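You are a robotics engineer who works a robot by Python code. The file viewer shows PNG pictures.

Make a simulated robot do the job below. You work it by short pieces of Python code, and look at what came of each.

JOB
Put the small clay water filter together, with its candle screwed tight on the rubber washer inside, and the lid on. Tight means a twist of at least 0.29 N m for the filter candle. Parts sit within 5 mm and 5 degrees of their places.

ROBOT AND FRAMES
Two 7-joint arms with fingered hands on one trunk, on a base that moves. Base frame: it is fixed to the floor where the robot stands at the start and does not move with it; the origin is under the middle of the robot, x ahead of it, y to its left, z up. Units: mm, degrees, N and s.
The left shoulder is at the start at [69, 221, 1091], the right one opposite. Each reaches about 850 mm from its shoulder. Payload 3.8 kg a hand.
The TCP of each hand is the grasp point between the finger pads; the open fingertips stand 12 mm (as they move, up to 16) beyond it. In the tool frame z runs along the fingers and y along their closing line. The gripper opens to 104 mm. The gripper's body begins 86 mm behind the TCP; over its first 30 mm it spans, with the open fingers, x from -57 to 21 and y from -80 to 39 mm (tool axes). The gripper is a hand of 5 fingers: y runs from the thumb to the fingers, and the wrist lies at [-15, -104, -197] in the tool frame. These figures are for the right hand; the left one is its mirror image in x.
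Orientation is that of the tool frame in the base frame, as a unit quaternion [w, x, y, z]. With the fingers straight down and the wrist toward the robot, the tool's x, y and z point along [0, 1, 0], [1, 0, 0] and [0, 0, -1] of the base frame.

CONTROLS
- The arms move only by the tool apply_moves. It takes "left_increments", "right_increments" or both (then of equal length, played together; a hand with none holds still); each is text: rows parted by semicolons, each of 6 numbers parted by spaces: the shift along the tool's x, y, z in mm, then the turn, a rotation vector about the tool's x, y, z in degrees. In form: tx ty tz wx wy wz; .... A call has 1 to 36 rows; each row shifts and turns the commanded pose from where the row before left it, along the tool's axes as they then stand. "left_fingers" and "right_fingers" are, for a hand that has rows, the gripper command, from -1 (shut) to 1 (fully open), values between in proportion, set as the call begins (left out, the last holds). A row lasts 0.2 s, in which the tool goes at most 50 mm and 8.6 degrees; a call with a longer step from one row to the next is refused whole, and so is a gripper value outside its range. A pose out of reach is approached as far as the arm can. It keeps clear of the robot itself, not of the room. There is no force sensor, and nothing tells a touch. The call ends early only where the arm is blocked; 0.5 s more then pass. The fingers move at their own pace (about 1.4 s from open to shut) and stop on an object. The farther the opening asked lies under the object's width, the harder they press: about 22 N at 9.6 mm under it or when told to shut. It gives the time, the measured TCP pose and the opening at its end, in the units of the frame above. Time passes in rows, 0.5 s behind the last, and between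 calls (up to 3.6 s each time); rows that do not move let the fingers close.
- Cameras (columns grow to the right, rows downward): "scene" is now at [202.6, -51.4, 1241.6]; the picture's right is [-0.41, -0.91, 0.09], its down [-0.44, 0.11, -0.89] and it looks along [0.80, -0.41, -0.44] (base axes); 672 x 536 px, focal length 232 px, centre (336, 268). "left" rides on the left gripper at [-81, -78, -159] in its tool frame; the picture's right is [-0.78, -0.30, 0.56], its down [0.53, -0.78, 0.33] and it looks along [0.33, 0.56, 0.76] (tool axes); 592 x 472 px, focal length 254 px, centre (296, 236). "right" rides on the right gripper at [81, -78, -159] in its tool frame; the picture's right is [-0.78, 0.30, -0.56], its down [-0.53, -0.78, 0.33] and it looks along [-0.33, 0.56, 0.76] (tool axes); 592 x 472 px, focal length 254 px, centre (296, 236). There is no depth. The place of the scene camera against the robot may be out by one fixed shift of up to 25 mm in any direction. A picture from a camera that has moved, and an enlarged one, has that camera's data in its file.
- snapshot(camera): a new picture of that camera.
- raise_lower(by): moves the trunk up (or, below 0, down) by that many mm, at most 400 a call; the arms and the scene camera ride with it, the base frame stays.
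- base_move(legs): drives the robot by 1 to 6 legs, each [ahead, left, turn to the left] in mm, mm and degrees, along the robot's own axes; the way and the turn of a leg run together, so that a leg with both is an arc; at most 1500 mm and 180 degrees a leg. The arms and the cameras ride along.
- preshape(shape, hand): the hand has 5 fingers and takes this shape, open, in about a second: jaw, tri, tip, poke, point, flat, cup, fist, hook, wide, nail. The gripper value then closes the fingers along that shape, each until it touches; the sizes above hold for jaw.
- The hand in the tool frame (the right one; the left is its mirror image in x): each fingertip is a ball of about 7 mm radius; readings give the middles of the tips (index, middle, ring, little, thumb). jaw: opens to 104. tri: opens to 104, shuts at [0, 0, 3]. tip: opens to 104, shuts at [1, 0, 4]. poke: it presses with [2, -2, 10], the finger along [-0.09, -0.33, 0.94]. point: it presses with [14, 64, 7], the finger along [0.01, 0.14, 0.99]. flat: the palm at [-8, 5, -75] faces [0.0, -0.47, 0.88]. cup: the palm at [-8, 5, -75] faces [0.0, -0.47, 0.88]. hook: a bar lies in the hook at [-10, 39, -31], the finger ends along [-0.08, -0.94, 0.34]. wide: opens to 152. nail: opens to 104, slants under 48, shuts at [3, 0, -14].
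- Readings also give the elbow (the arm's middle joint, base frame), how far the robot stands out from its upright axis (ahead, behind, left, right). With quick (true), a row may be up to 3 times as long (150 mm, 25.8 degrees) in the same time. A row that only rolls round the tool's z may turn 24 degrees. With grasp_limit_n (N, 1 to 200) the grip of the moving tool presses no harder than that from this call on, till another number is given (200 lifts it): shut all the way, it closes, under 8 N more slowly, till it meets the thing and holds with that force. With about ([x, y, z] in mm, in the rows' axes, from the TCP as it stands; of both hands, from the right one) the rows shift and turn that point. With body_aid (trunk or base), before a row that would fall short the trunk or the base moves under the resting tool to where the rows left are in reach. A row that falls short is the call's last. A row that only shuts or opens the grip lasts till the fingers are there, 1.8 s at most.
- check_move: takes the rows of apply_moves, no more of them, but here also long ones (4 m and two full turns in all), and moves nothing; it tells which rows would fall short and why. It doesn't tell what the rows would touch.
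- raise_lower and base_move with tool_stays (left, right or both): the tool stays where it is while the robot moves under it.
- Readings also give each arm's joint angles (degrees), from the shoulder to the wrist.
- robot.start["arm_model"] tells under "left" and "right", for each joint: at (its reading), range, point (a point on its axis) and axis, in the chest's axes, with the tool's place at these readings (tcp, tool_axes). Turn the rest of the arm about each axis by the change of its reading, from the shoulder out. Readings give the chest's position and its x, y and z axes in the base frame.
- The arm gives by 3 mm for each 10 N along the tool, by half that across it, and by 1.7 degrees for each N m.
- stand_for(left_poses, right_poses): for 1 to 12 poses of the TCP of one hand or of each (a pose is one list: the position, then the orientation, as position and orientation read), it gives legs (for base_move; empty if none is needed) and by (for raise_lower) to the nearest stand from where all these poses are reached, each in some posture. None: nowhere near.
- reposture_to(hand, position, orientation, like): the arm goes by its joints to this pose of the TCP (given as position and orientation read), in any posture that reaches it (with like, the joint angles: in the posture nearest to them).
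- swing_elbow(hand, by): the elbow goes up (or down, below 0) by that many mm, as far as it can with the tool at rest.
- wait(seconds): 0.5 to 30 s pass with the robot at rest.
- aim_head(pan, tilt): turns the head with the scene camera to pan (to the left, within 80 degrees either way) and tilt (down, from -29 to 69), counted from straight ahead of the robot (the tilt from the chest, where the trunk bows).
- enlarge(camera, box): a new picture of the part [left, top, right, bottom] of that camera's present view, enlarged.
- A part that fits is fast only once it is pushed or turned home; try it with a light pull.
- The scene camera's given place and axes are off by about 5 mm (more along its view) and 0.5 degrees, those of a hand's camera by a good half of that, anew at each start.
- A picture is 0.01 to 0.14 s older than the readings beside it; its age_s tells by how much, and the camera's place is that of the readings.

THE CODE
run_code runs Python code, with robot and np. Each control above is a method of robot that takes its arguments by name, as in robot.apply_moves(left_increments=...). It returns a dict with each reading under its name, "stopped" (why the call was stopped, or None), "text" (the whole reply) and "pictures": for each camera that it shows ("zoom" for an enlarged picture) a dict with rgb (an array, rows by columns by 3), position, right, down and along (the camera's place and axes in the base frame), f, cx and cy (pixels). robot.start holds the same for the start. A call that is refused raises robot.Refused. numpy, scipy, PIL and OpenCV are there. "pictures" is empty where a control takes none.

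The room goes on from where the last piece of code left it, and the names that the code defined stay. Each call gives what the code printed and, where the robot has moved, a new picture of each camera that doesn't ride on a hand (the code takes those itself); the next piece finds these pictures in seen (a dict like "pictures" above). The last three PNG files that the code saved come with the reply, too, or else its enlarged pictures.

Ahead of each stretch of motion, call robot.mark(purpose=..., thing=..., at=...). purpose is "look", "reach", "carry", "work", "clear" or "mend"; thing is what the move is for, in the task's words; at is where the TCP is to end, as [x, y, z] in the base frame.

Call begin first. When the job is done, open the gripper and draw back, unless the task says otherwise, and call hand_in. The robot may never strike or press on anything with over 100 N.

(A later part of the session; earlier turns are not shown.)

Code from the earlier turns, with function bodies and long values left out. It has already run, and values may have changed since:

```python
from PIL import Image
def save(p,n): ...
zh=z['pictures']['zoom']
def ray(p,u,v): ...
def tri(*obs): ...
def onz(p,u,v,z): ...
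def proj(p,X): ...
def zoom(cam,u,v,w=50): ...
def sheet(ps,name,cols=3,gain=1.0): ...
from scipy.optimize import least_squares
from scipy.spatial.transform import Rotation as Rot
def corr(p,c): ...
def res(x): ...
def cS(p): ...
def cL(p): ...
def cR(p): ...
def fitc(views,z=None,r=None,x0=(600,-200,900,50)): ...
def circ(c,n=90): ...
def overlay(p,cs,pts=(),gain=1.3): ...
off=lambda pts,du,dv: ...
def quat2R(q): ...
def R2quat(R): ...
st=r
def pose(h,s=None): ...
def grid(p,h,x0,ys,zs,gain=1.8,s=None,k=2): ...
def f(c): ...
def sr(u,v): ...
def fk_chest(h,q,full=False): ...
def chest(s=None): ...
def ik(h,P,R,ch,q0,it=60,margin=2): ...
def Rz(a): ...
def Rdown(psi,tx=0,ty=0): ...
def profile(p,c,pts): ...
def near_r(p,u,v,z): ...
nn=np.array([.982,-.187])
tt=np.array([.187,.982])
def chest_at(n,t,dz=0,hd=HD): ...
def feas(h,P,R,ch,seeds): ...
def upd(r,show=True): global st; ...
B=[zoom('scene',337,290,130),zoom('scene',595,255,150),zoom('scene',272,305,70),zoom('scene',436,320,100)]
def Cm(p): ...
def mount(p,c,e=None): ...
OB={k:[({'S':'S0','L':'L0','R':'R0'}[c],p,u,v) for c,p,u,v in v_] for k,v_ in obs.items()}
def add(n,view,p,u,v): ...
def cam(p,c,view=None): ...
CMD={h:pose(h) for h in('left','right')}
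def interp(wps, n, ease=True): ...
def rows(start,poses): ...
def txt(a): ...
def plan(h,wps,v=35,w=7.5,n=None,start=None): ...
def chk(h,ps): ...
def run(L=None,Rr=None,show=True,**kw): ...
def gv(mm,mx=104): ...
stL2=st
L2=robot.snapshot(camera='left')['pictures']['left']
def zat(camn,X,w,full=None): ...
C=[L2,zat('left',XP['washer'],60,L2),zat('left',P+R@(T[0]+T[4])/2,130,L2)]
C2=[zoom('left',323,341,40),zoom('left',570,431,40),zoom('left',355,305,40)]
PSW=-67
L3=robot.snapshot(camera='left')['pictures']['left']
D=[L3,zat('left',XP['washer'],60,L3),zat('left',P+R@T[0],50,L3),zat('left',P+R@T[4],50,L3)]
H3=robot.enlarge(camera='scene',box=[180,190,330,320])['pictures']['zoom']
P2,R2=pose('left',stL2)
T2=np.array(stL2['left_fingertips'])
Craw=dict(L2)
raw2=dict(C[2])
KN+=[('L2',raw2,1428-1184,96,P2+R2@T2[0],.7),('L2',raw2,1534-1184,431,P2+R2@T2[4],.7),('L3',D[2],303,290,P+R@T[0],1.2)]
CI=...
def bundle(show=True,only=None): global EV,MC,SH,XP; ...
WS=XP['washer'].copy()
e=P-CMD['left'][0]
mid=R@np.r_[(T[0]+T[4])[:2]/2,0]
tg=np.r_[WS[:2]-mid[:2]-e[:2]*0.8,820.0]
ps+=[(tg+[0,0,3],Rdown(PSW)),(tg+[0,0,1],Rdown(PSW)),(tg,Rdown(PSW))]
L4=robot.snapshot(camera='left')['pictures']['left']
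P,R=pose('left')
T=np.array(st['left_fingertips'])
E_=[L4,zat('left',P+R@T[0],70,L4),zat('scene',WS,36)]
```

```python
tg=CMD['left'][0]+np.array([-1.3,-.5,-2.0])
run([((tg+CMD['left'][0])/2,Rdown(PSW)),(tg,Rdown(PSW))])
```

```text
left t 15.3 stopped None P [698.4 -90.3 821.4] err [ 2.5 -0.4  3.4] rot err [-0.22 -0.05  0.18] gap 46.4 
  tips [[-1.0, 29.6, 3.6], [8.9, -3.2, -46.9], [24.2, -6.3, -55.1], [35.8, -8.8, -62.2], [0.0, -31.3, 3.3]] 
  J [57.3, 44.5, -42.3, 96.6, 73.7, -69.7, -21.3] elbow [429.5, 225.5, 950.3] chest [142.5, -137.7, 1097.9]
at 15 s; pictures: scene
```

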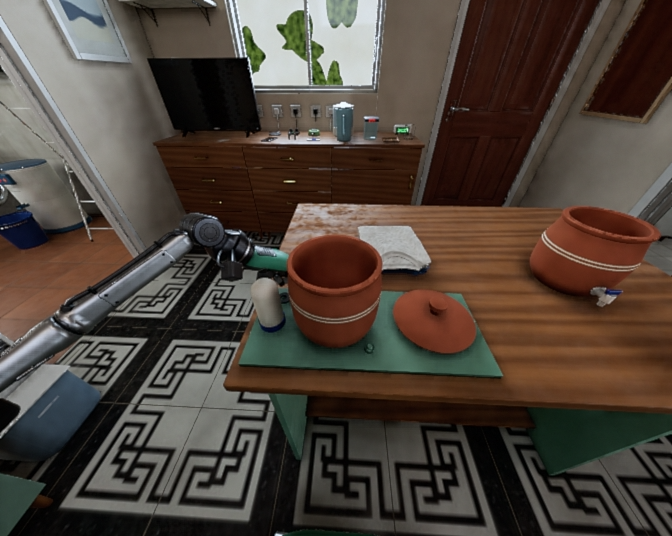

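```python
Bn=[zoom('scene',272,305,70),zoom('scene',337,290,130)]
d1=dict(Bn[0]);d1['rgb']=np.abs(Bn[0]['rgb'].astype(int)-B[2]['rgb'].astype(int)).clip(0,60)*4
d2=dict(Bn[1]);d2['rgb']=np.abs(Bn[1]['rgb'].astype(int)-B[0]['rgb'].astype(int)).clip(0,60)*4
H4=robot.enlarge(camera='scene',box=[225,235,315,310])['pictures']['zoom']
sheet([d1,d2,H4,Bn[0]],'d.png',2,1.8)
print(Bn[0]['position'],B[2]['position'])
```

```text
[ 314.4 -165.6 1216.6] [ 314.9 -165.7 1217.1]
at 15 s; pictures: d.png
```

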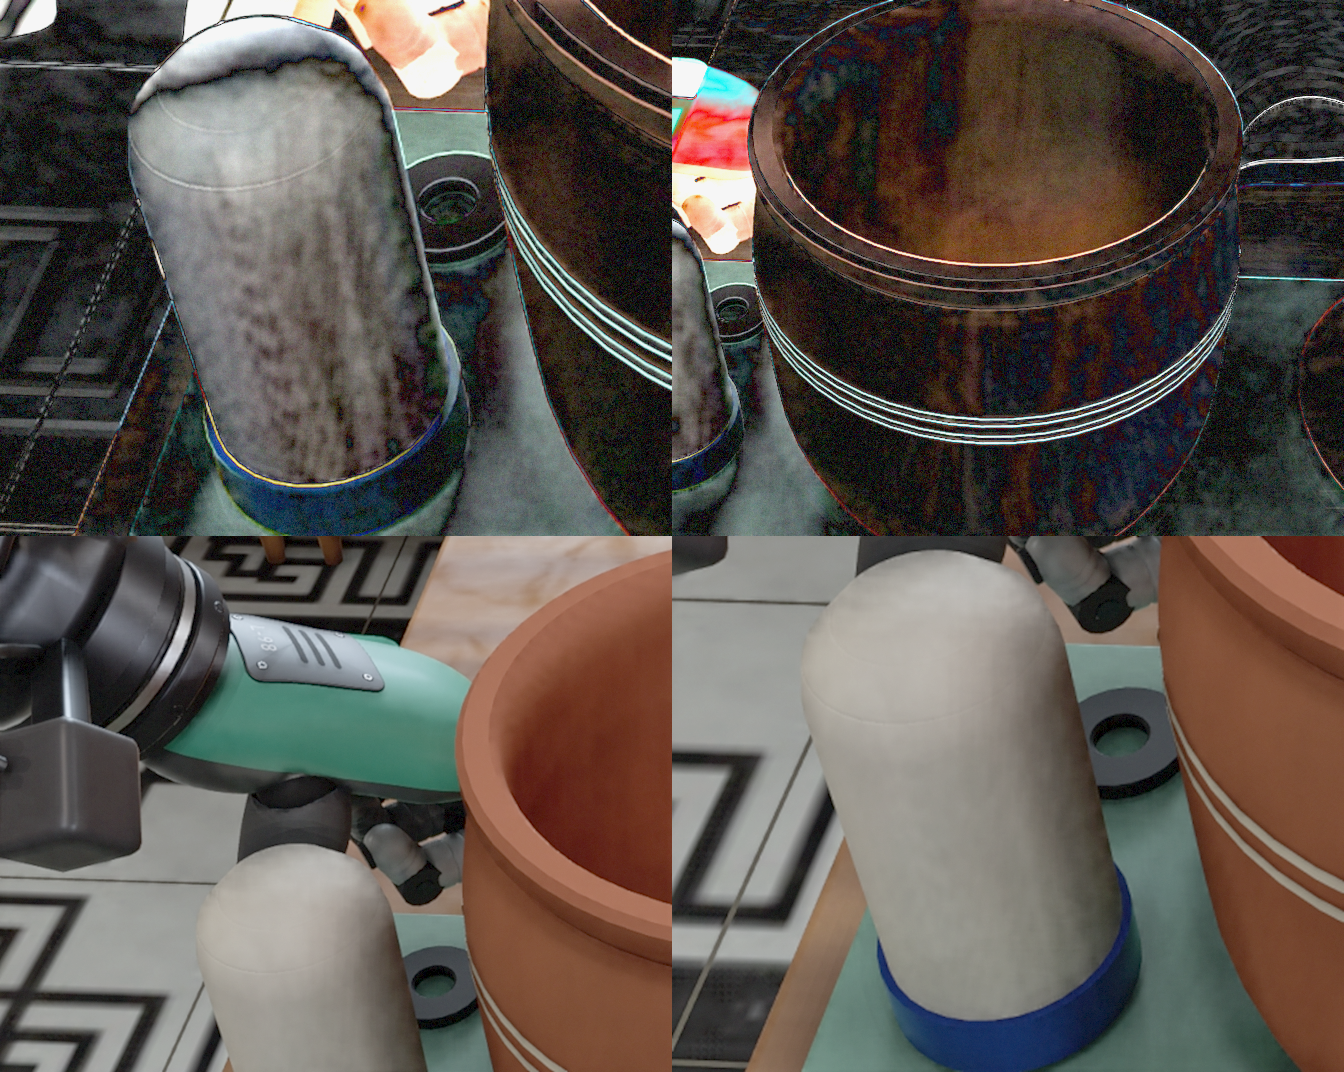

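```python
tg=CMD['left'][0].copy();tg[2]=821.0;tg[0]+=0.3
run([(tg,Rdown(PSW))])
run([(tg,Rdown(PSW))],left_fingers=-1,grasp_limit_n=5)
Z=zat('scene',WS,36);sheet([Z],'e.png',1,1.7)
```

```text
left t 16.0 stopped None P [698.1 -90.3 822.2] err [ 1.9 -0.4  1.2] rot err [-0.22 -0.05  0.43] gap 43.8 
  tips [[-0.2, 30.5, 5.3], [8.9, -3.2, -46.9], [24.2, -6.3, -55.1], [35.8, -8.8, -62.2], [0.0, -31.3, 3.3]] 
  J [57.2, 44.6, -42.2, 96.9, 73.7, -69.8, -21.1] elbow [427.9, 225.8, 948.0] chest [142.9, -137.6, 1097.8]
left t 16.9 stopped None P [697.3 -91.4 823.6] err [ 1.1 -1.5  2.6] rot err [-0.09 -0.14  0.32] gap 29.3 
  tips [[0.4, 22.3, 4.5], [8.9, -3.2, -46.9], [24.2, -6.3, -55.1], [35.8, -8.8, -62.2], [-0.5, -23.4, 2.3]] 
  J [57.3, 44.4, -42.3, 96.7, 73.7, -69.8, -21.2] elbow [431.6, 224.7, 949.5] chest [142.8, -138.0, 1097.8]
at 17 s; pictures: scene, e.png
```

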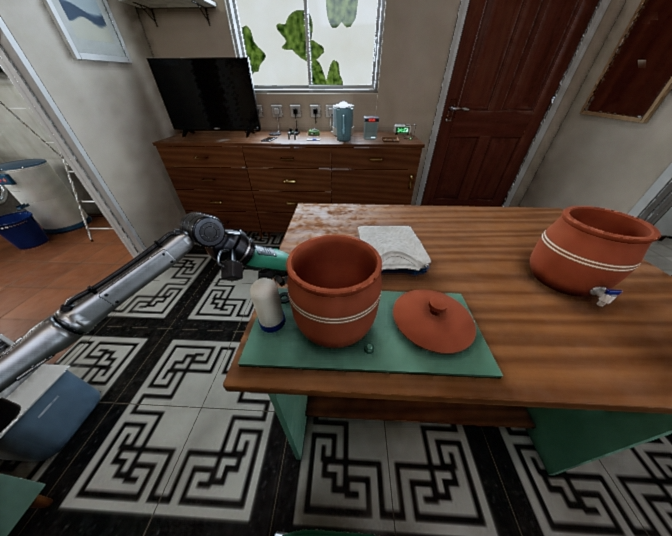

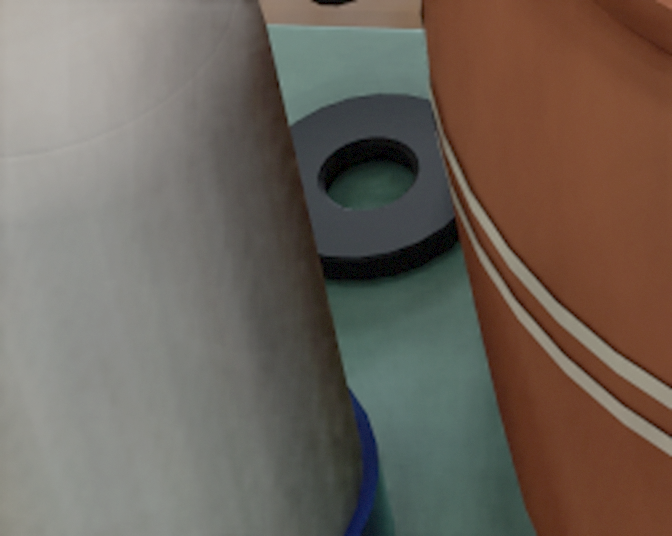

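```python
robot.mark(purpose='carry',thing='rubber washer',at=[619.6,-201,845])
tg=CMD['left'][0].copy()
run([(tg+[0,0,3],Rdown(PSW)),(tg+[0,0,8],Rdown(PSW)),(tg+[0,0,12],Rdown(PSW))])
Z2=zat('scene',WS,36);sheet([Z,Z2],'f.png',2,1.7)
```

```text
left t 18.0 stopped None P [696.5 -90.4 832.4] err [ 0.3 -0.5 -0.6] rot err [0.  0.  0.2] gap 16.3 
  tips [[-0.3, 14.3, 4.8], [9.5, -3.5, -47.9], [24.9, -7.3, -55.7], [35.8, -8.1, -62.7], [0.4, -15.7, 2.5]] 
  J [58.4, 44.5, -41.9, 97.1, 74.0, -71.3, -20.5] elbow [430.8, 223.8, 953.0] chest [143.2, -137.7, 1097.8]
at 18 s; pictures: scene, f.png
```

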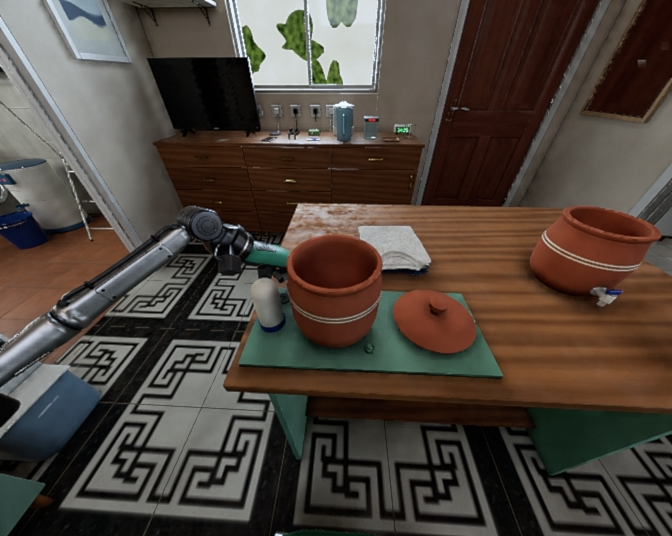

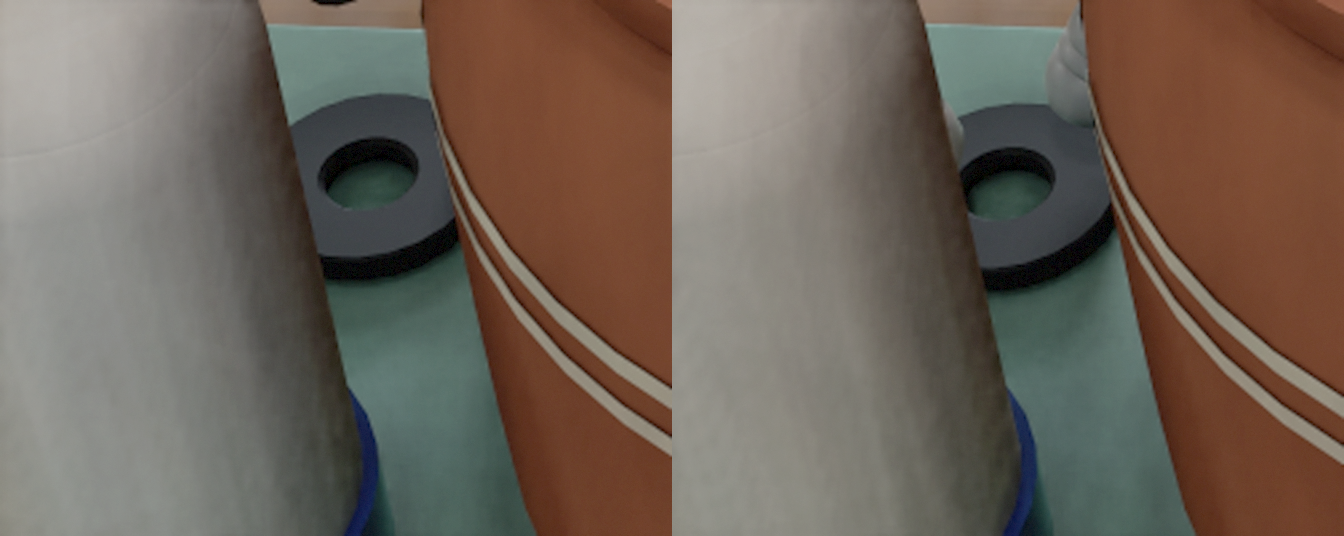

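```python
robot.mark(purpose='mend',thing='rubber washer',at=[695,-86,804])
zw_=XP['washer'][2]
a0=onz(cam(E_[2],'S','S2'),1691-1344,178,zw_);a1=onz(cam(Z,'S','S2'),368,174,zw_);a2=onz(cam(Z2,'S','S2'),1004-672,184,zw_)
print(a0,a1,a2,XP['washer'])
tg=CMD['left'][0].copy()
run([(tg+[0,2,6],Rdown(PSW))],left_fingers=gv(44),grasp_limit_n=5)
upd(robot.preshape(shape='nail',hand='left'))
Z3=zat('scene',WS,36);sheet([Z3],'g.png',1,1.7)
```

```text
[696.48094482 -89.92659494 815.27117141] [697.08959401 -91.03205803 815.27117141] [695.40249459 -87.9721335  815.27117141] [696.68117752 -89.99742921 815.27117141]
left t 18.9 stopped None P [697.6 -87.5 839.1] err [1.4 0.4 0.1] rot err [0.  0.  0.2] gap 37.6 
  tips [[0.1, 28.4, 5.5], [9.2, -3.3, -47.1], [25.0, -7.5, -55.0], [35.8, -8.1, -62.7], [0.1, -29.1, 2.5]] 
  J [58.8, 44.8, -41.6, 97.3, 74.6, -72.0, -20.4] elbow [434.0, 224.4, 958.0] chest [143.1, -137.7, 1097.8]
t 19.9 stopped None base [110.8, -133.9, -10.8]
left [697.7 -87.7 839. ] q [0.0, 0.979, 0.201, 0.0] gap 90.1 nail J [58.9, 44.7, -41.6, 97.3, 74.5, -72.0, -20.4]
right [ 357.6 -675.8 1201.2] q [0.0, 0.771, 0.637, 0.0] gap 103.8 jaw J [24.1, 88.1, 50.0, 98.5, 92.1, -115.2, 7.8]
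at 20 s; pictures: scene, g.png
```

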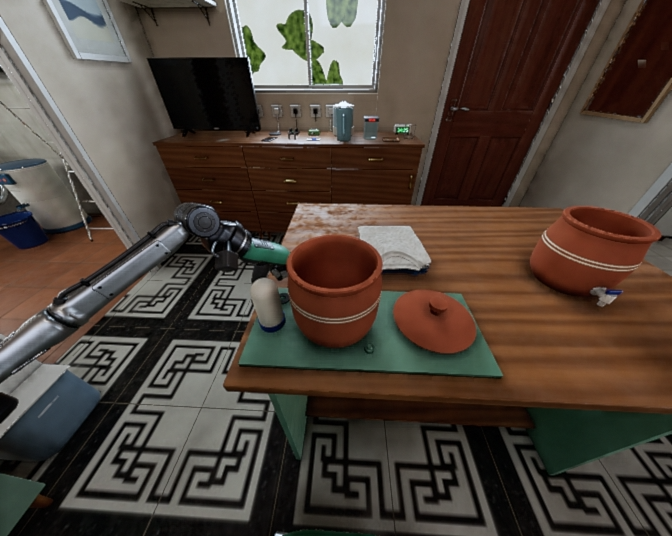

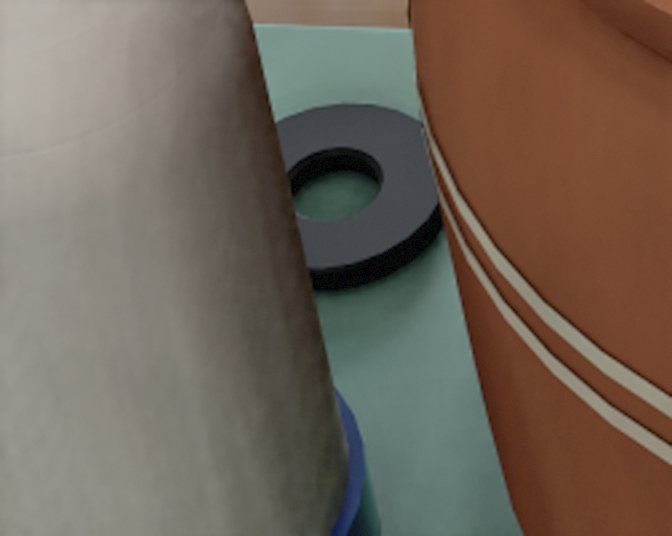

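```python
WS=np.array([695.5,-88.0,815.8]);Rw=Rdown(PSW)
mid=Rw@[-1.1,-.6,0]
tg=np.r_[WS[:2]-mid[:2]-[0.9,-0.3],802.5];print(tg)
zs_=[838,836,834,831,826,820,814,809,806,804,802.5]
c0=CMD['left'][0]
ps=[(np.r_[c0[:2]+(tg[:2]-c0[:2])*min(1,(i+1)/4),z],Rw) for i,z in enumerate(zs_)]
run(ps,left_fingers=gv(44),grasp_limit_n=20)
Z4=zat('scene',WS,36);L5=robot.snapshot(camera='left')['pictures']['left'];sheet([Z4,L5],'h.png',2,1.7)
```

```text
[695.84699402 -87.82249867 802.5       ]
left t 24.5 stopped None P [696.7 -88.8 803.7] err [ 0.9 -1.   1.2] rot err [-0.11 -0.02  0.2 ] gap 44.2 
  tips [[-0.6, 29.9, -14.1], [8.8, -4.0, -46.9], [25.6, -7.0, -56.2], [37.6, -8.2, -61.4], [-1.2, -30.1, -15.3]] 
  J [55.4, 44.4, -42.5, 96.0, 73.0, -68.1, -22.4] elbow [424.9, 227.5, 946.1] chest [142.9, -137.7, 1097.9]
at 24 s; pictures: scene, h.png
```

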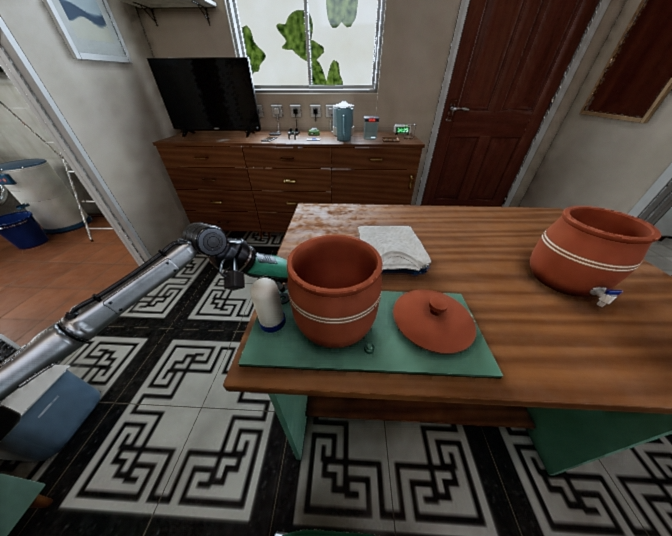

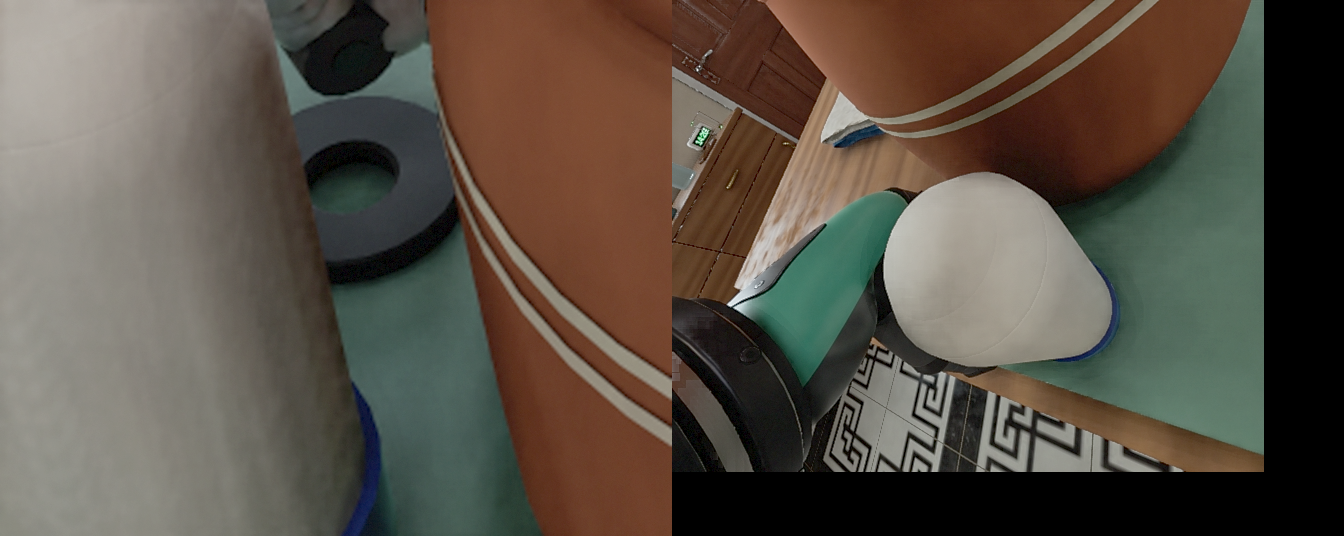

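```python
tg=CMD['left'][0].copy();tg[2]=801.0
run([(tg,Rw)])
run([(tg,Rw)],left_fingers=-1,grasp_limit_n=5)
Z5=zat('scene',WS,36)
robot.mark(purpose='carry',thing='rubber washer',at=[619.6,-201,832])
run([(tg+[0,0,6],Rw),(tg+[0,0,14],Rw)])
Z6=zat('scene',WS,36);sheet([Z5,Z6],'i.png',2,1.7)
```

```text
left t 25.1 stopped None P [697.3 -89.1 803.5] err [ 1.5 -1.3  2.5] rot err [-0.22 -0.05  0.18] gap 44.3 
  tips [[-0.6, 29.9, -14.1], [8.8, -4.0, -46.9], [25.6, -7.0, -56.2], [37.6, -8.2, -61.4], [-1.2, -30.1, -15.3]] 
  J [55.3, 44.4, -42.4, 96.0, 73.0, -67.9, -22.5] elbow [424.9, 227.5, 946.1] chest [142.8, -137.8, 1097.9]
left t 25.9 stopped None P [696.9 -89.2 803. ] err [ 1.1 -1.4  2. ] rot err [-0.34 -0.07 -0.04] gap 32.9 
  tips [[-1.8, 22.8, -14.0], [8.8, -4.0, -46.9], [25.6, -7.0, -56.2], [37.6, -8.2, -61.4], [-1.6, -25.4, -15.2]] 
  J [55.2, 44.5, -42.4, 96.0, 73.3, -67.8, -23.1] elbow [424.4, 226.6, 943.4] chest [142.8, -138.0, 1097.9]
left t 26.8 stopped None P [695.4 -88.1 814.7] err [-0.4 -0.3 -0.3] rot err [ 0.    0.   -0.16] gap 24.3 
  tips [[-3.0, 11.6, -13.6], [8.8, -4.0, -46.9], [25.6, -7.0, -56.2], [37.6, -8.2, -61.4], [-1.8, -29.1, -15.5]] 
  J [56.2, 44.7, -41.9, 96.7, 73.7, -69.4, -22.4] elbow [427.3, 229.4, 948.8] chest [143.1, -137.7, 1097.8]
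at 27 s; pictures: scene, i.png
```

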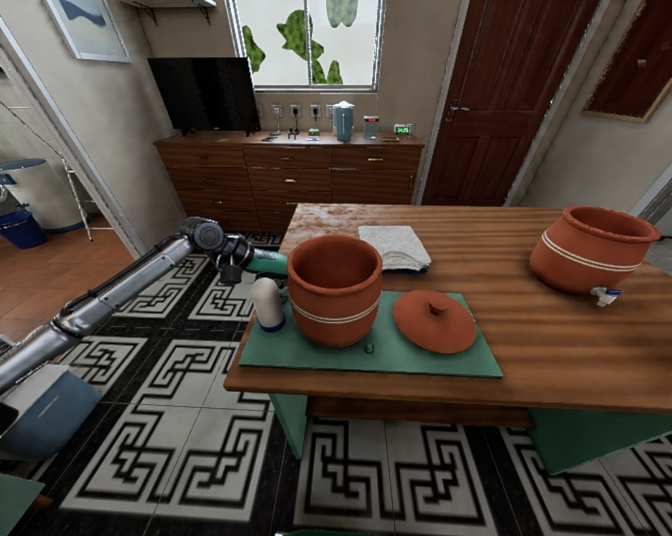

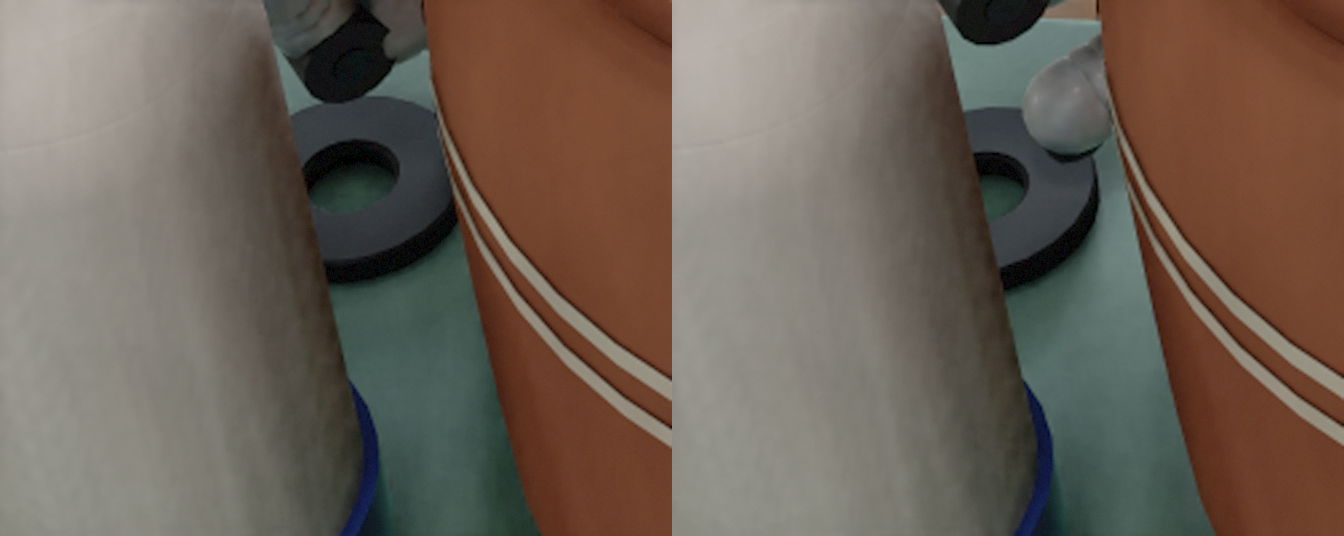

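```python
robot.mark(purpose='mend',thing='rubber washer',at=[690,-61,822])
c0=CMD['left'][0]
ps=plan('left',[(c0+[0,1,10],Rdown(-68,1)),((691,-63,845),Rdown(-80,7))],n=5)
run(ps)
upd(robot.preshape(shape='tip',hand='left'))
L6=robot.snapshot(camera='left')['pictures']['left']
Z7=zat('scene',WS,36);Z8=zat('left',(693,-83,815),90,L6);Z9=zat('left',XP['mFL'],60,L6)
sheet([Z7,L6,Z8,Z9],'j.png',2,1.7)
```

```text
left t 28.5 stopped None P [692.1 -63.7 844.8] err [ 1.1 -0.7 -0.2] rot err [ 0.01  0.2  -0.1 ] gap 0.0 
  tips [[-4.3, 3.5, -13.2], [8.8, -4.0, -46.9], [24.6, -6.9, -55.5], [36.1, -8.4, -62.7], [-2.0, -10.1, -13.5]] 
  J [64.0, 43.2, -43.2, 91.3, 80.1, -83.0, -34.9] elbow [444.3, 218.9, 966.8] chest [143.2, -137.7, 1097.8]
t 29.4 stopped None base [110.8, -133.9, -10.8]
left [692.2 -63.8 844.9] q [-0.061, 0.994, 0.086, -0.007] gap 91.1 tip J [64.1, 43.2, -43.2, 91.3, 80.1, -83.0, -34.8]
right [ 357.6 -675.8 1201.2] q [0.0, 0.771, 0.637, 0.0] gap 103.8 jaw J [24.1, 88.1, 50.0, 98.5, 92.1, -115.2, 7.8]
at 30 s; pictures: scene, j.png
```

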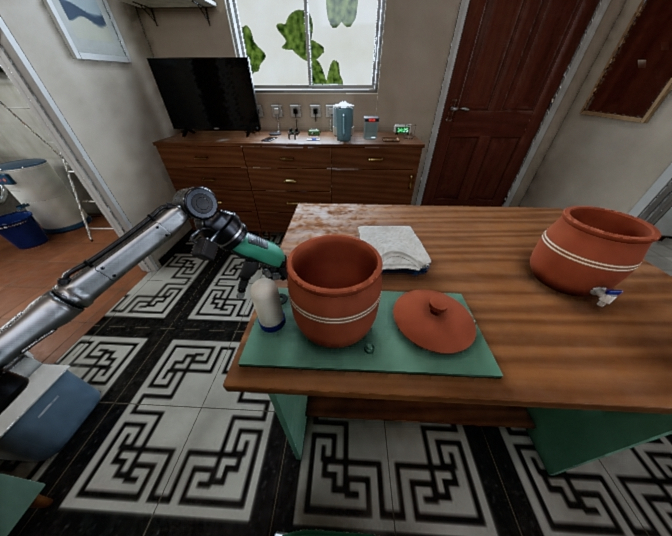

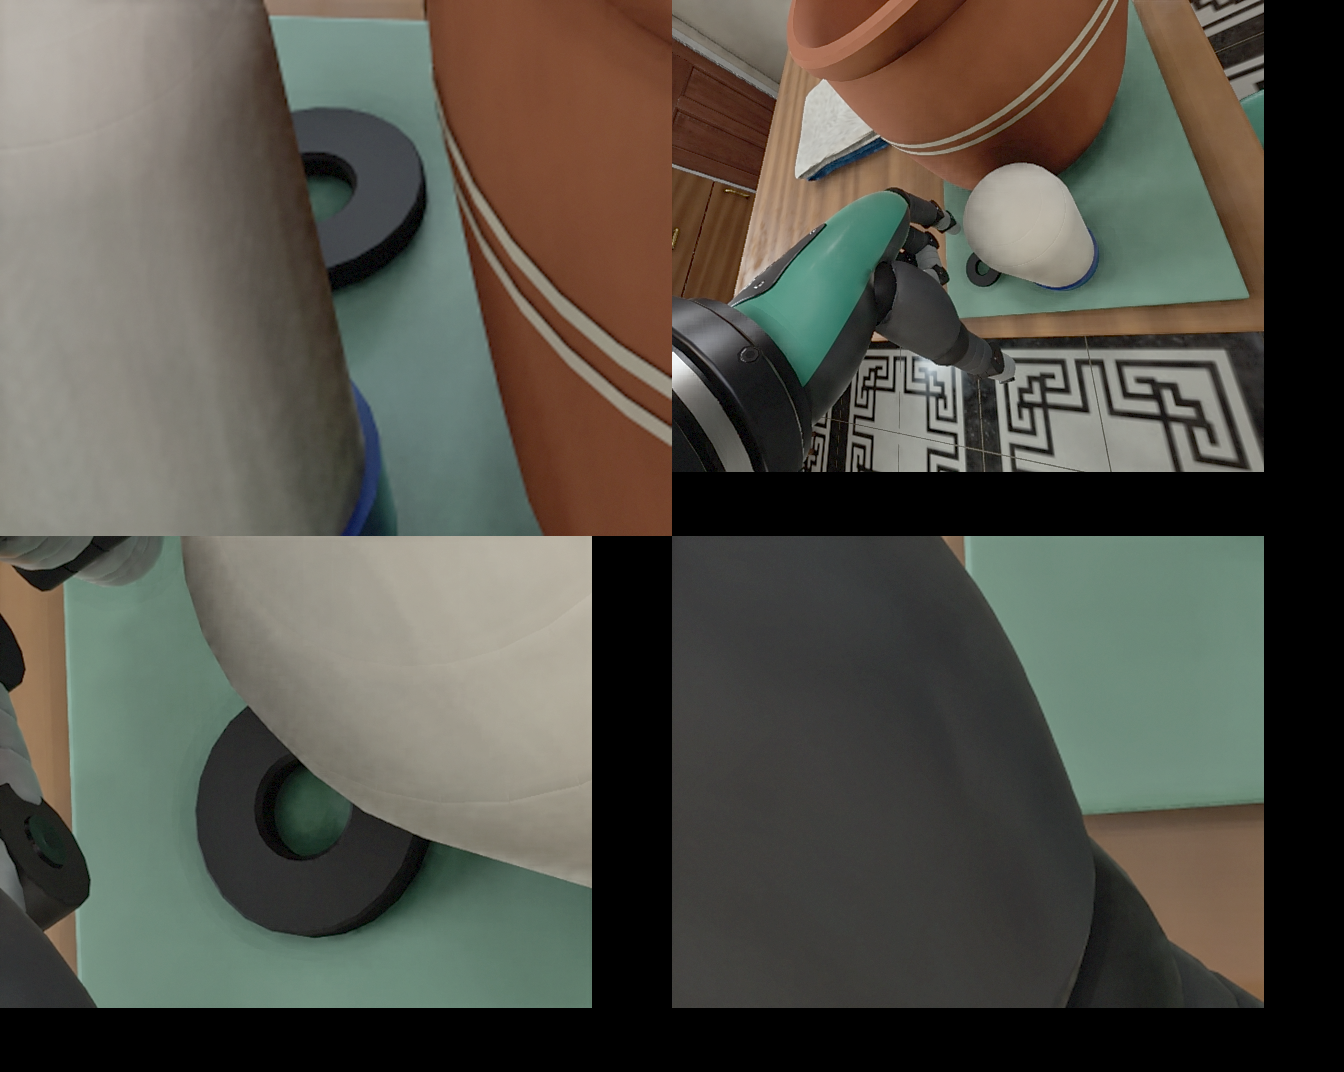

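```python
q8=cam(Z8,'L');q9=cam(Z9,'L')
for zz in (814.3,815.3):
    print(zz,fitc([(q8,off([(196,815),(205,760),(247,708),(215,878),(240,908)],0,536))],z=zz,x0=(693,-83,815,16.7)),
      fitc([(q8,off([(254,808),(272,765),(300,861),(345,838),(265,845)],0,536))],z=zz,x0=(693,-83,815,7)))
for u,v in[(65,620),(78,960)]:X=onz(q8,u,v-536,809.5);print('far edge n',(X[:2]@nn).round(1),X.round(1))
for u,v in[(1086,813),(1263,803)]:X=onz(q9,u-672,v-536,809.5);print('left edge t',(X[:2]@tt).round(1),X.round(1))
print('corner n,t',XP['mFL'][:2]@nn,XP['mFL'][:2]@tt, XP['mNL'][:2]@tt,XP['mFR'][:2]@nn)
print(onz(cam(Z7,'S','S2'),357,183,815))
print(st['left_fingertips'])
```

```text
814.3 (array([694. , -81.2, 814.3,  16. ]), np.float64(0.2)) (array([693.2, -80.7, 814.3,   7.6]), np.float64(0.17))
815.3 (array([693.5, -80.9, 815.3,  15.9]), np.float64(0.2)) (array([692.8, -80.4, 815.3,   7.6]), np.float64(0.17))
far edge n 736.7 [ 726.7 -123.6  809.5]
far edge n 736.6 [736.2 -72.8 809.5]
left edge t 91.6 [729.  -45.5 809.5]
left edge t 91.8 [711.1 -41.9 809.5]
corner n,t 737.5467550717213 89.69367095426038 89.28580110261524 737.5452682658652
[694.1204092  -89.26525654 815.        ]
[[0.4, 57.0, 1.8], [8.8, -4.0, -46.9], [24.6, -6.9, -55.5], [36.1, -8.4, -62.7], [0.0, -56.4, 2.2]]
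at 30 s; pictures: none, as the robot has not moved
```

```python
WS=np.array([693.4,-81.3,814.5]);Rs_=Rdown(-80,7)
IT=np.array([-0.3,24.6,4.3])
tg=np.r_[WS[:2],824.5]-Rs_@IT-[0.7,-0.7,0];print(tg)
robot.mark(purpose='mend',thing='rubber washer',at=list(tg.round(1)))
run(plan('left',[(tg,Rs_)],n=5),left_fingers=gv(36),grasp_limit_n=20)
L7=robot.snapshot(camera='left')['pictures']['left']
P,R=pose('left');T=np.array(st['left_fingertips']);print(P+R@T[0])
Z10=zat('left',WS,80,L7)
sheet([L7,overlay(cam(Z10,'L'),[(*WS,16.5),(*WS,7.3)],[P+R@T[0]],1),zat('scene',WS,36)],'k.png',3,1.7)
```

```text
[688.84653637 -57.01829063 831.7659343 ]
left t 31.1 stopped None P [689.3 -57.  831.3] err [ 0.5  0.  -0.5] rot err [ 0.01  0.2  -0.1 ] gap 41.0 
  tips [[0.6, 27.3, 3.9], [8.8, -4.0, -46.9], [24.6, -6.9, -55.5], [36.1, -8.4, -62.7], [0.2, -29.0, 3.9]] 
  J [62.2, 44.3, -43.0, 92.0, 80.0, -81.7, -35.7] elbow [440.6, 222.0, 964.6] chest [143.2, -137.8, 1097.8]
[694.4436128  -83.12072794 824.08121761]
at 31 s; pictures: scene
```

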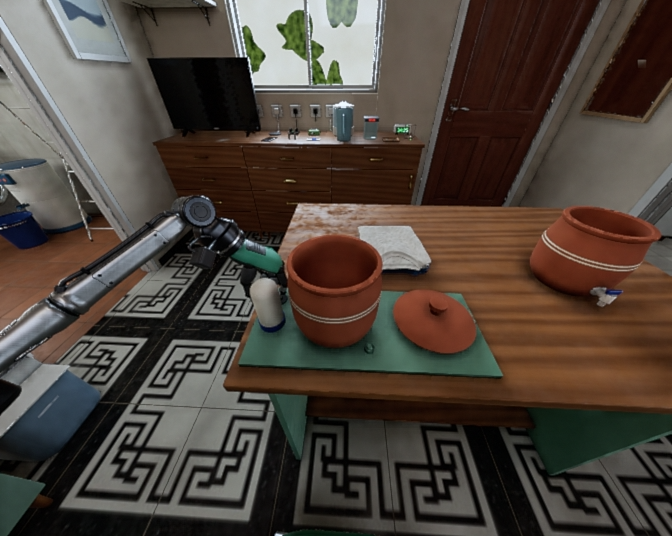

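```python
r=robot.snapshot(camera='left');print(r.keys(),r['text'][:600]);L7=r['pictures']['left']
Z10=zat('left',WS,80,L7)
sheet([L7,overlay(cam(Z10,'L'),[(*WS,16.5),(*WS,7.3)],[P+R@IT],1),zat('scene',WS,36)],'k2.png',2,1.7)
```

```text
dict_keys(['stopped', 'text', 'taken', 'pictures']) taken
at 31 s; pictures: k2.png
```

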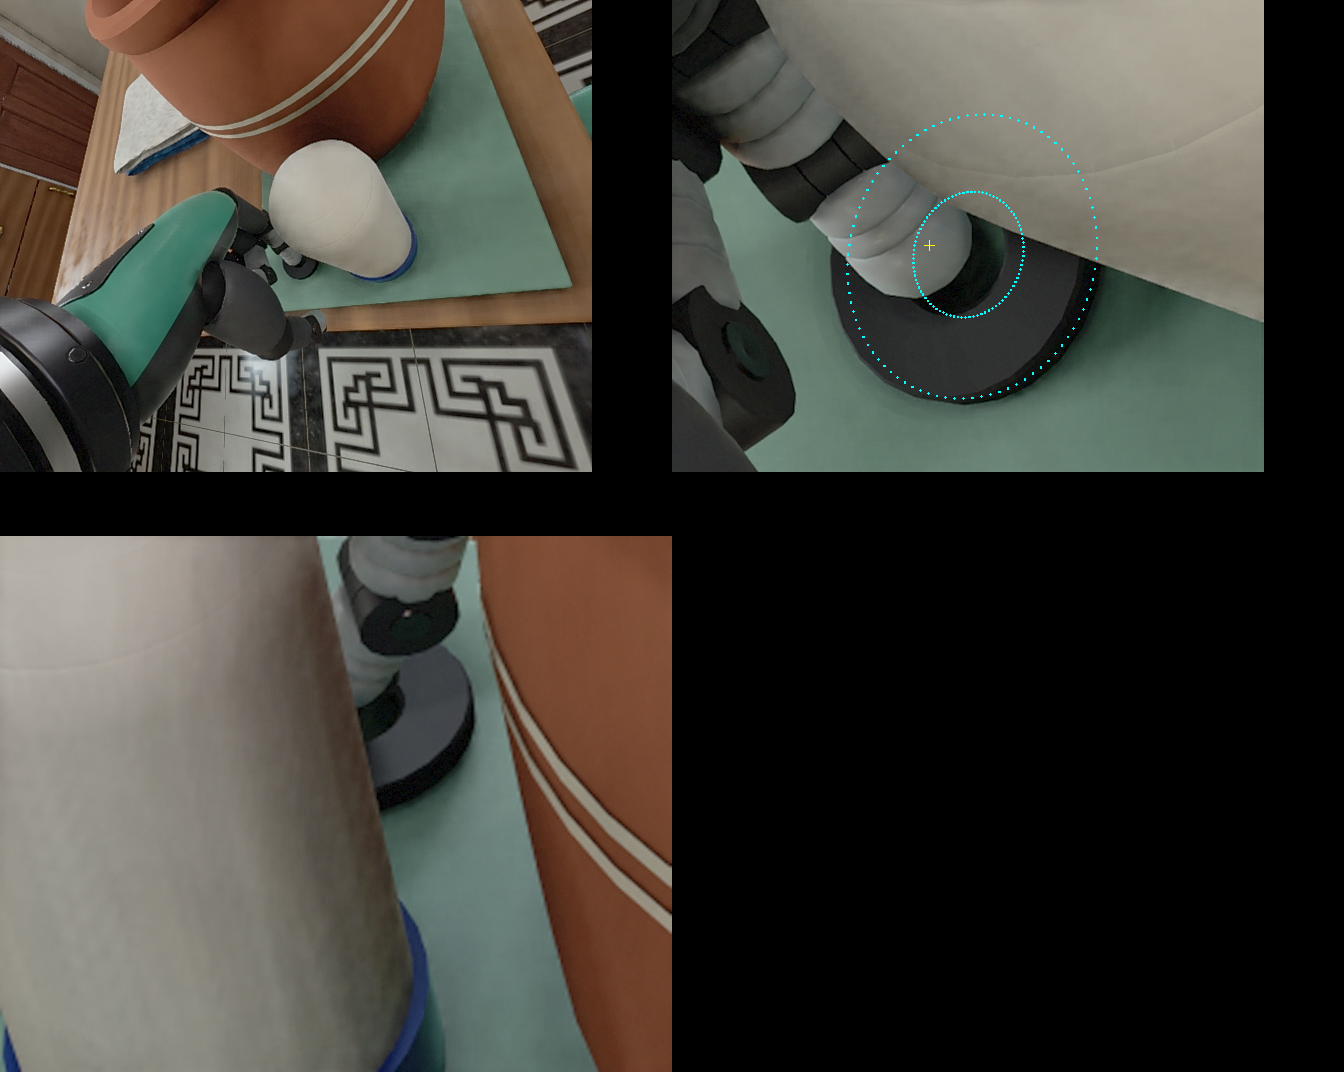

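```python
I0=CMD['left'][0]+Rs_@IT;I1=I0+[0,0,-5.8]
dv=30.4*tt+32.6*nn;dv=dv*(1+0.8/np.linalg.norm(dv));I2=I1+np.r_[dv,0]
robot.mark(purpose='mend',thing='rubber washer',at=list((I2-Rdown(-56,7)@IT).round(1)))
ps=[(I0+[0,0,-3]-Rs_@IT,Rs_),(I1-Rs_@IT,Rs_),(I1-Rs_@IT,Rs_)]
for u in [.04,.12,.24,.38,.52,.66,.8,.9,.97,1]:
    Rk=Rdown(-80+24*u,7);ps.append((I1+(I2-I1)*u-Rk@IT,Rk))
run(ps)
L8=robot.snapshot(camera='left')['pictures']['left']
P,R=pose('left');T=np.array(st['left_fingertips']);print(P+R@T[0],P+R@IT)
Z11=zat('left',P+R@IT,100,L8)
sheet([L8,Z11],'l.png',2,1.7)
```

```text
left t 33.9 stopped None P [719.1 -36.4 824.9] err [ 1.1  0.  -1.1] rot err [-0.09  0.13 -0.32] gap 37.9 
  tips [[-0.7, 24.0, 3.4], [8.8, -4.0, -46.9], [25.3, -6.9, -56.4], [36.1, -8.4, -62.7], [0.1, -25.5, 3.4]] 
  J [60.7, 47.1, -43.1, 93.1, 70.7, -75.0, -14.1] elbow [430.6, 236.2, 964.4] chest [142.9, -137.7, 1098.5]
[731.48446978 -56.27513557 818.60286619] [732.08454904 -56.45907447 817.63535838]
at 34 s; pictures: scene, l.png
```

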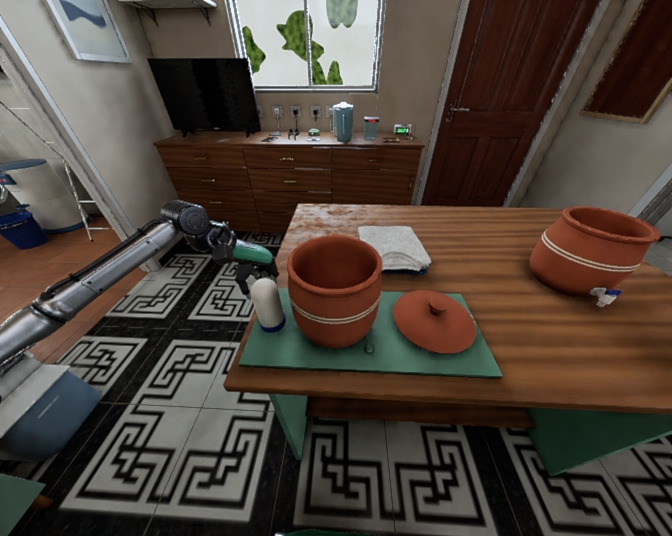

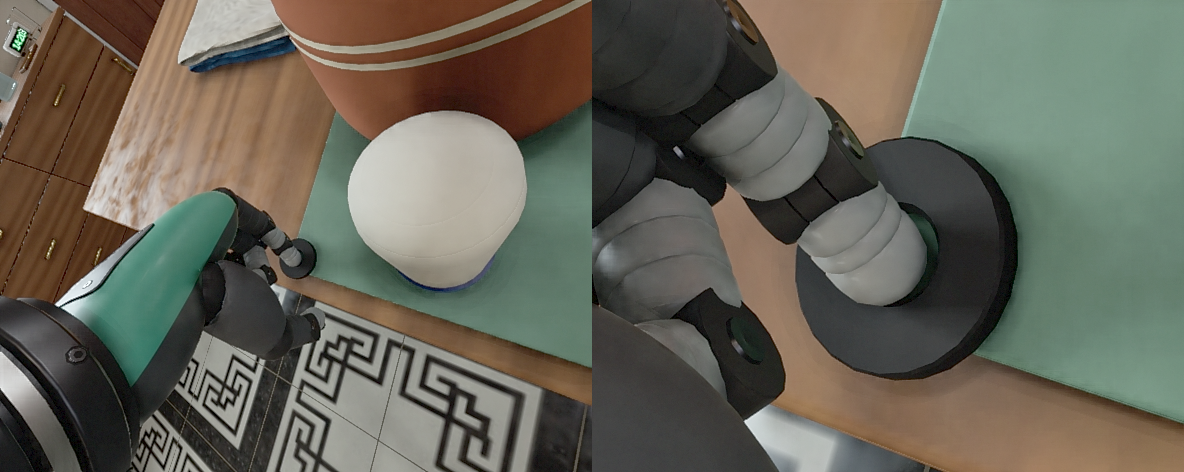

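```python
q=cam(Z11,'L')
wc=fitc([(q,off([(796,280),(812,325),(850,362),(950,150),(985,185),(1000,230),(997,285),(975,333),(915,138)],592,0))],z=814.5,x0=(731,-57,814.5,16.7));print(wc)
wc=wc[0]
for u,v in[(943,0),(902,132)]:X=onz(q,u-592,v,809.7);print('far edge margin',(X[:2]@nn-wc[:2]@nn).round(1),X.round(1))
for u,v in[(978,357),(1183,423)]:X=onz(q,u-592,v,809.7);print('left edge margin',(X[:2]@tt-wc[:2]@tt).round(1),X.round(1))
print('bottom',fitc([(q,off([(1018,240),(1010,295),(985,340),(930,375)],592,0))],z=810,r=wc[3],x0=(731,-57,810,16.7)))
```

```text
(array([732.4, -56.5, 814.5,  16.7]), np.float64(0.46))
far edge margin 8.1 [733.2 -95.6 809.7]
far edge margin 8.2 [737.2 -75.3 809.7]
left edge margin 10.1 [720.  -43.8 809.7]
left edge margin 9.9 [689.9 -38.3 809.7]
bottom (array([732.2, -56.5, 810. ,  16.7]), np.float64(0.09))
at 34 s; pictures: none, as the robot has not moved
```

```python
WS=np.array([731.6,-56.8,812.3]);Rg=Rdown(-56,7,-2);MID=np.array([-0.2,-0.6,3.6])
tg=WS-Rg@MID-[0.9,-0.3,-0.4];print(tg)
robot.mark(purpose='reach',thing='rubber washer',at=list(tg.round(1)))
c0,R0_=CMD['left']
run([(c0+[0,0,4],R0_),(c0+[0,0,8],R0_)],show=False)
top=np.r_[tg[:2],c0[2]+8]
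ps=plan('left',[(top,Rg)],n=5);ps+=[(np.r_[tg[:2],z],Rg) for z in (top[2]-3,top[2]-8,top[2]-13,tg[2]+1,tg[2])]
run(ps,left_fingers=gv(45))
L9=robot.snapshot(camera='left')['pictures']['left']
P,R=pose('left');T=np.array(st['left_fingertips']);print(P+R@T[0],P+R@T[4])
Z12=zat('left',WS,120,L9)
sheet([L9,Z12],'m.png',2,1.7)
```

```text
[731.54758952 -57.17448497 816.19093999]
left t 37.0 stopped None P [731.2 -58.2 816.3] err [-0.3 -1.   0.1] rot err [-0.01 -0.07  0.02] gap 44.4 
  tips [[-0.3, 28.6, 3.6], [8.8, -4.0, -46.9], [25.3, -6.9, -56.4], [36.1, -8.4, -62.7], [-0.1, -30.2, 3.1]] 
  J [62.6, 42.1, -44.3, 87.1, 69.8, -75.0, -14.7] elbow [445.5, 210.4, 965.8] chest [142.9, -137.7, 1098.5]
[746.49353055 -81.60487314 809.27647975] [714.04453612 -33.15984919 816.88387187]
at 37 s; pictures: scene, m.png
```

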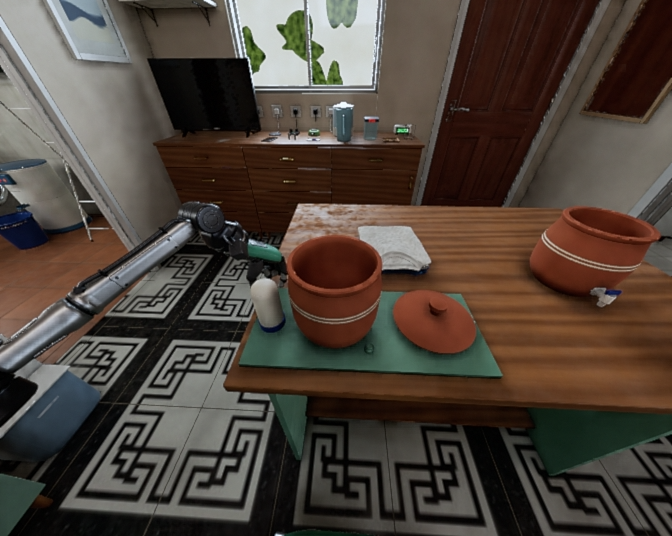

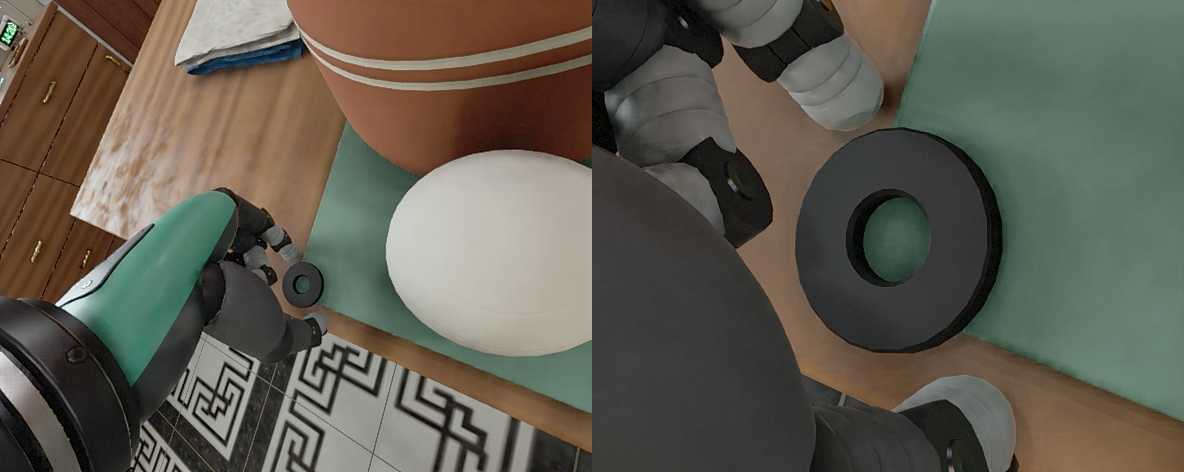

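```python
tg=CMD['left'][0]+[0.6,0.5,-0.5]
run([(tg,Rg)]*5,left_fingers=-1,grasp_limit_n=7)
Z13=zat('left',WS,120)
sheet([Z13],'n.png',1,1.7)
```

```text
left t 39.7 stopped None P [731.7 -56.5 815.1] err [-0.4  0.2 -0.6] rot err [-0.01 -0.07  0.02] gap 29.8 
  tips [[0.5, 20.0, 4.4], [8.9, -1.3, -59.3], [25.5, -4.7, -64.6], [37.1, -4.8, -70.7], [-0.1, -22.2, 2.3]] 
  J [62.6, 42.1, -44.2, 87.1, 69.8, -74.9, -14.8] elbow [442.9, 211.3, 959.7] chest [143.1, -137.7, 1098.5]
at 40 s; pictures: scene, n.png
```

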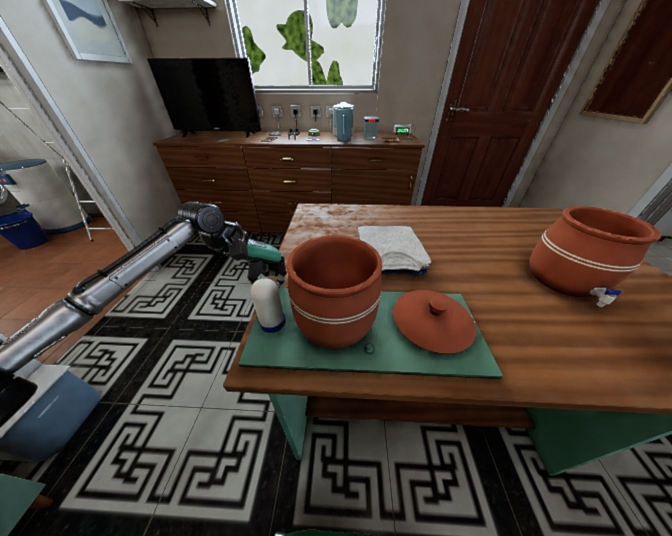

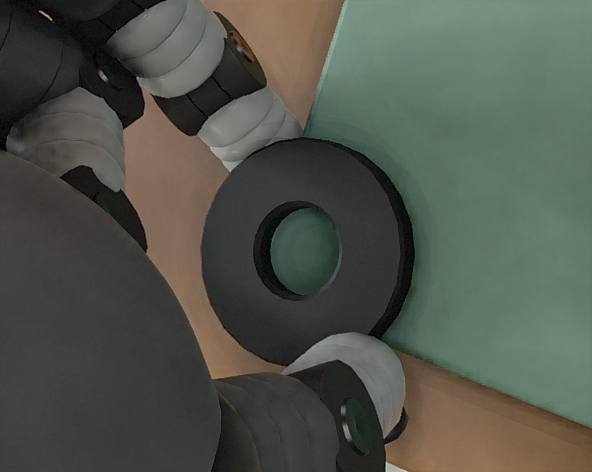

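```python
import cv2
Z14=zat('left',WS,70)
def fit3(p,outer,inner,x0,ro=16.7,ri=None,bottom=(),binner=(),th=4.4):
    # washer top face: centre x[:3], tilt x[3:5]
    def f(x):
        Rn=Rot.from_rotvec(np.radians([x[3],x[4],0])).as_matrix();n=Rn[:,2];out=[]
        for pts,rad,dz in((outer,ro,0),(inner,ri or x[5],0),(bottom,ro,-th),(binner,ri or x[5],-th)):
            c=x[:3]+n*dz
            for u,v in pts:
                o,d=ray(p,u,v);X=o+d*((c-o)@n)/(d@n);out.append(np.linalg.norm(X-c)-rad)
        out.append((x[5]-7.4)*.02)
        return np.array(out)
    s=least_squares(f,np.r_[x0,0,0,7.4]);return s.x.round(2),np.abs(s.fun).max().round(2)
a=np.clip(255*(Z14['rgb']/255.)**(1/2.2),0,255).astype(np.uint8)
Image.fromarray(a).resize((1184,944),Image.LANCZOS).save('o.png')
a=np.clip(255*(Z12['rgb']/255.)**(1/2.2),0,255).astype(np.uint8)
Image.fromarray(a[60:420,150:480]).resize((990,1080),Image.LANCZOS).save('p.png')
```

```text
at 40 s; pictures: o.png, p.png
```

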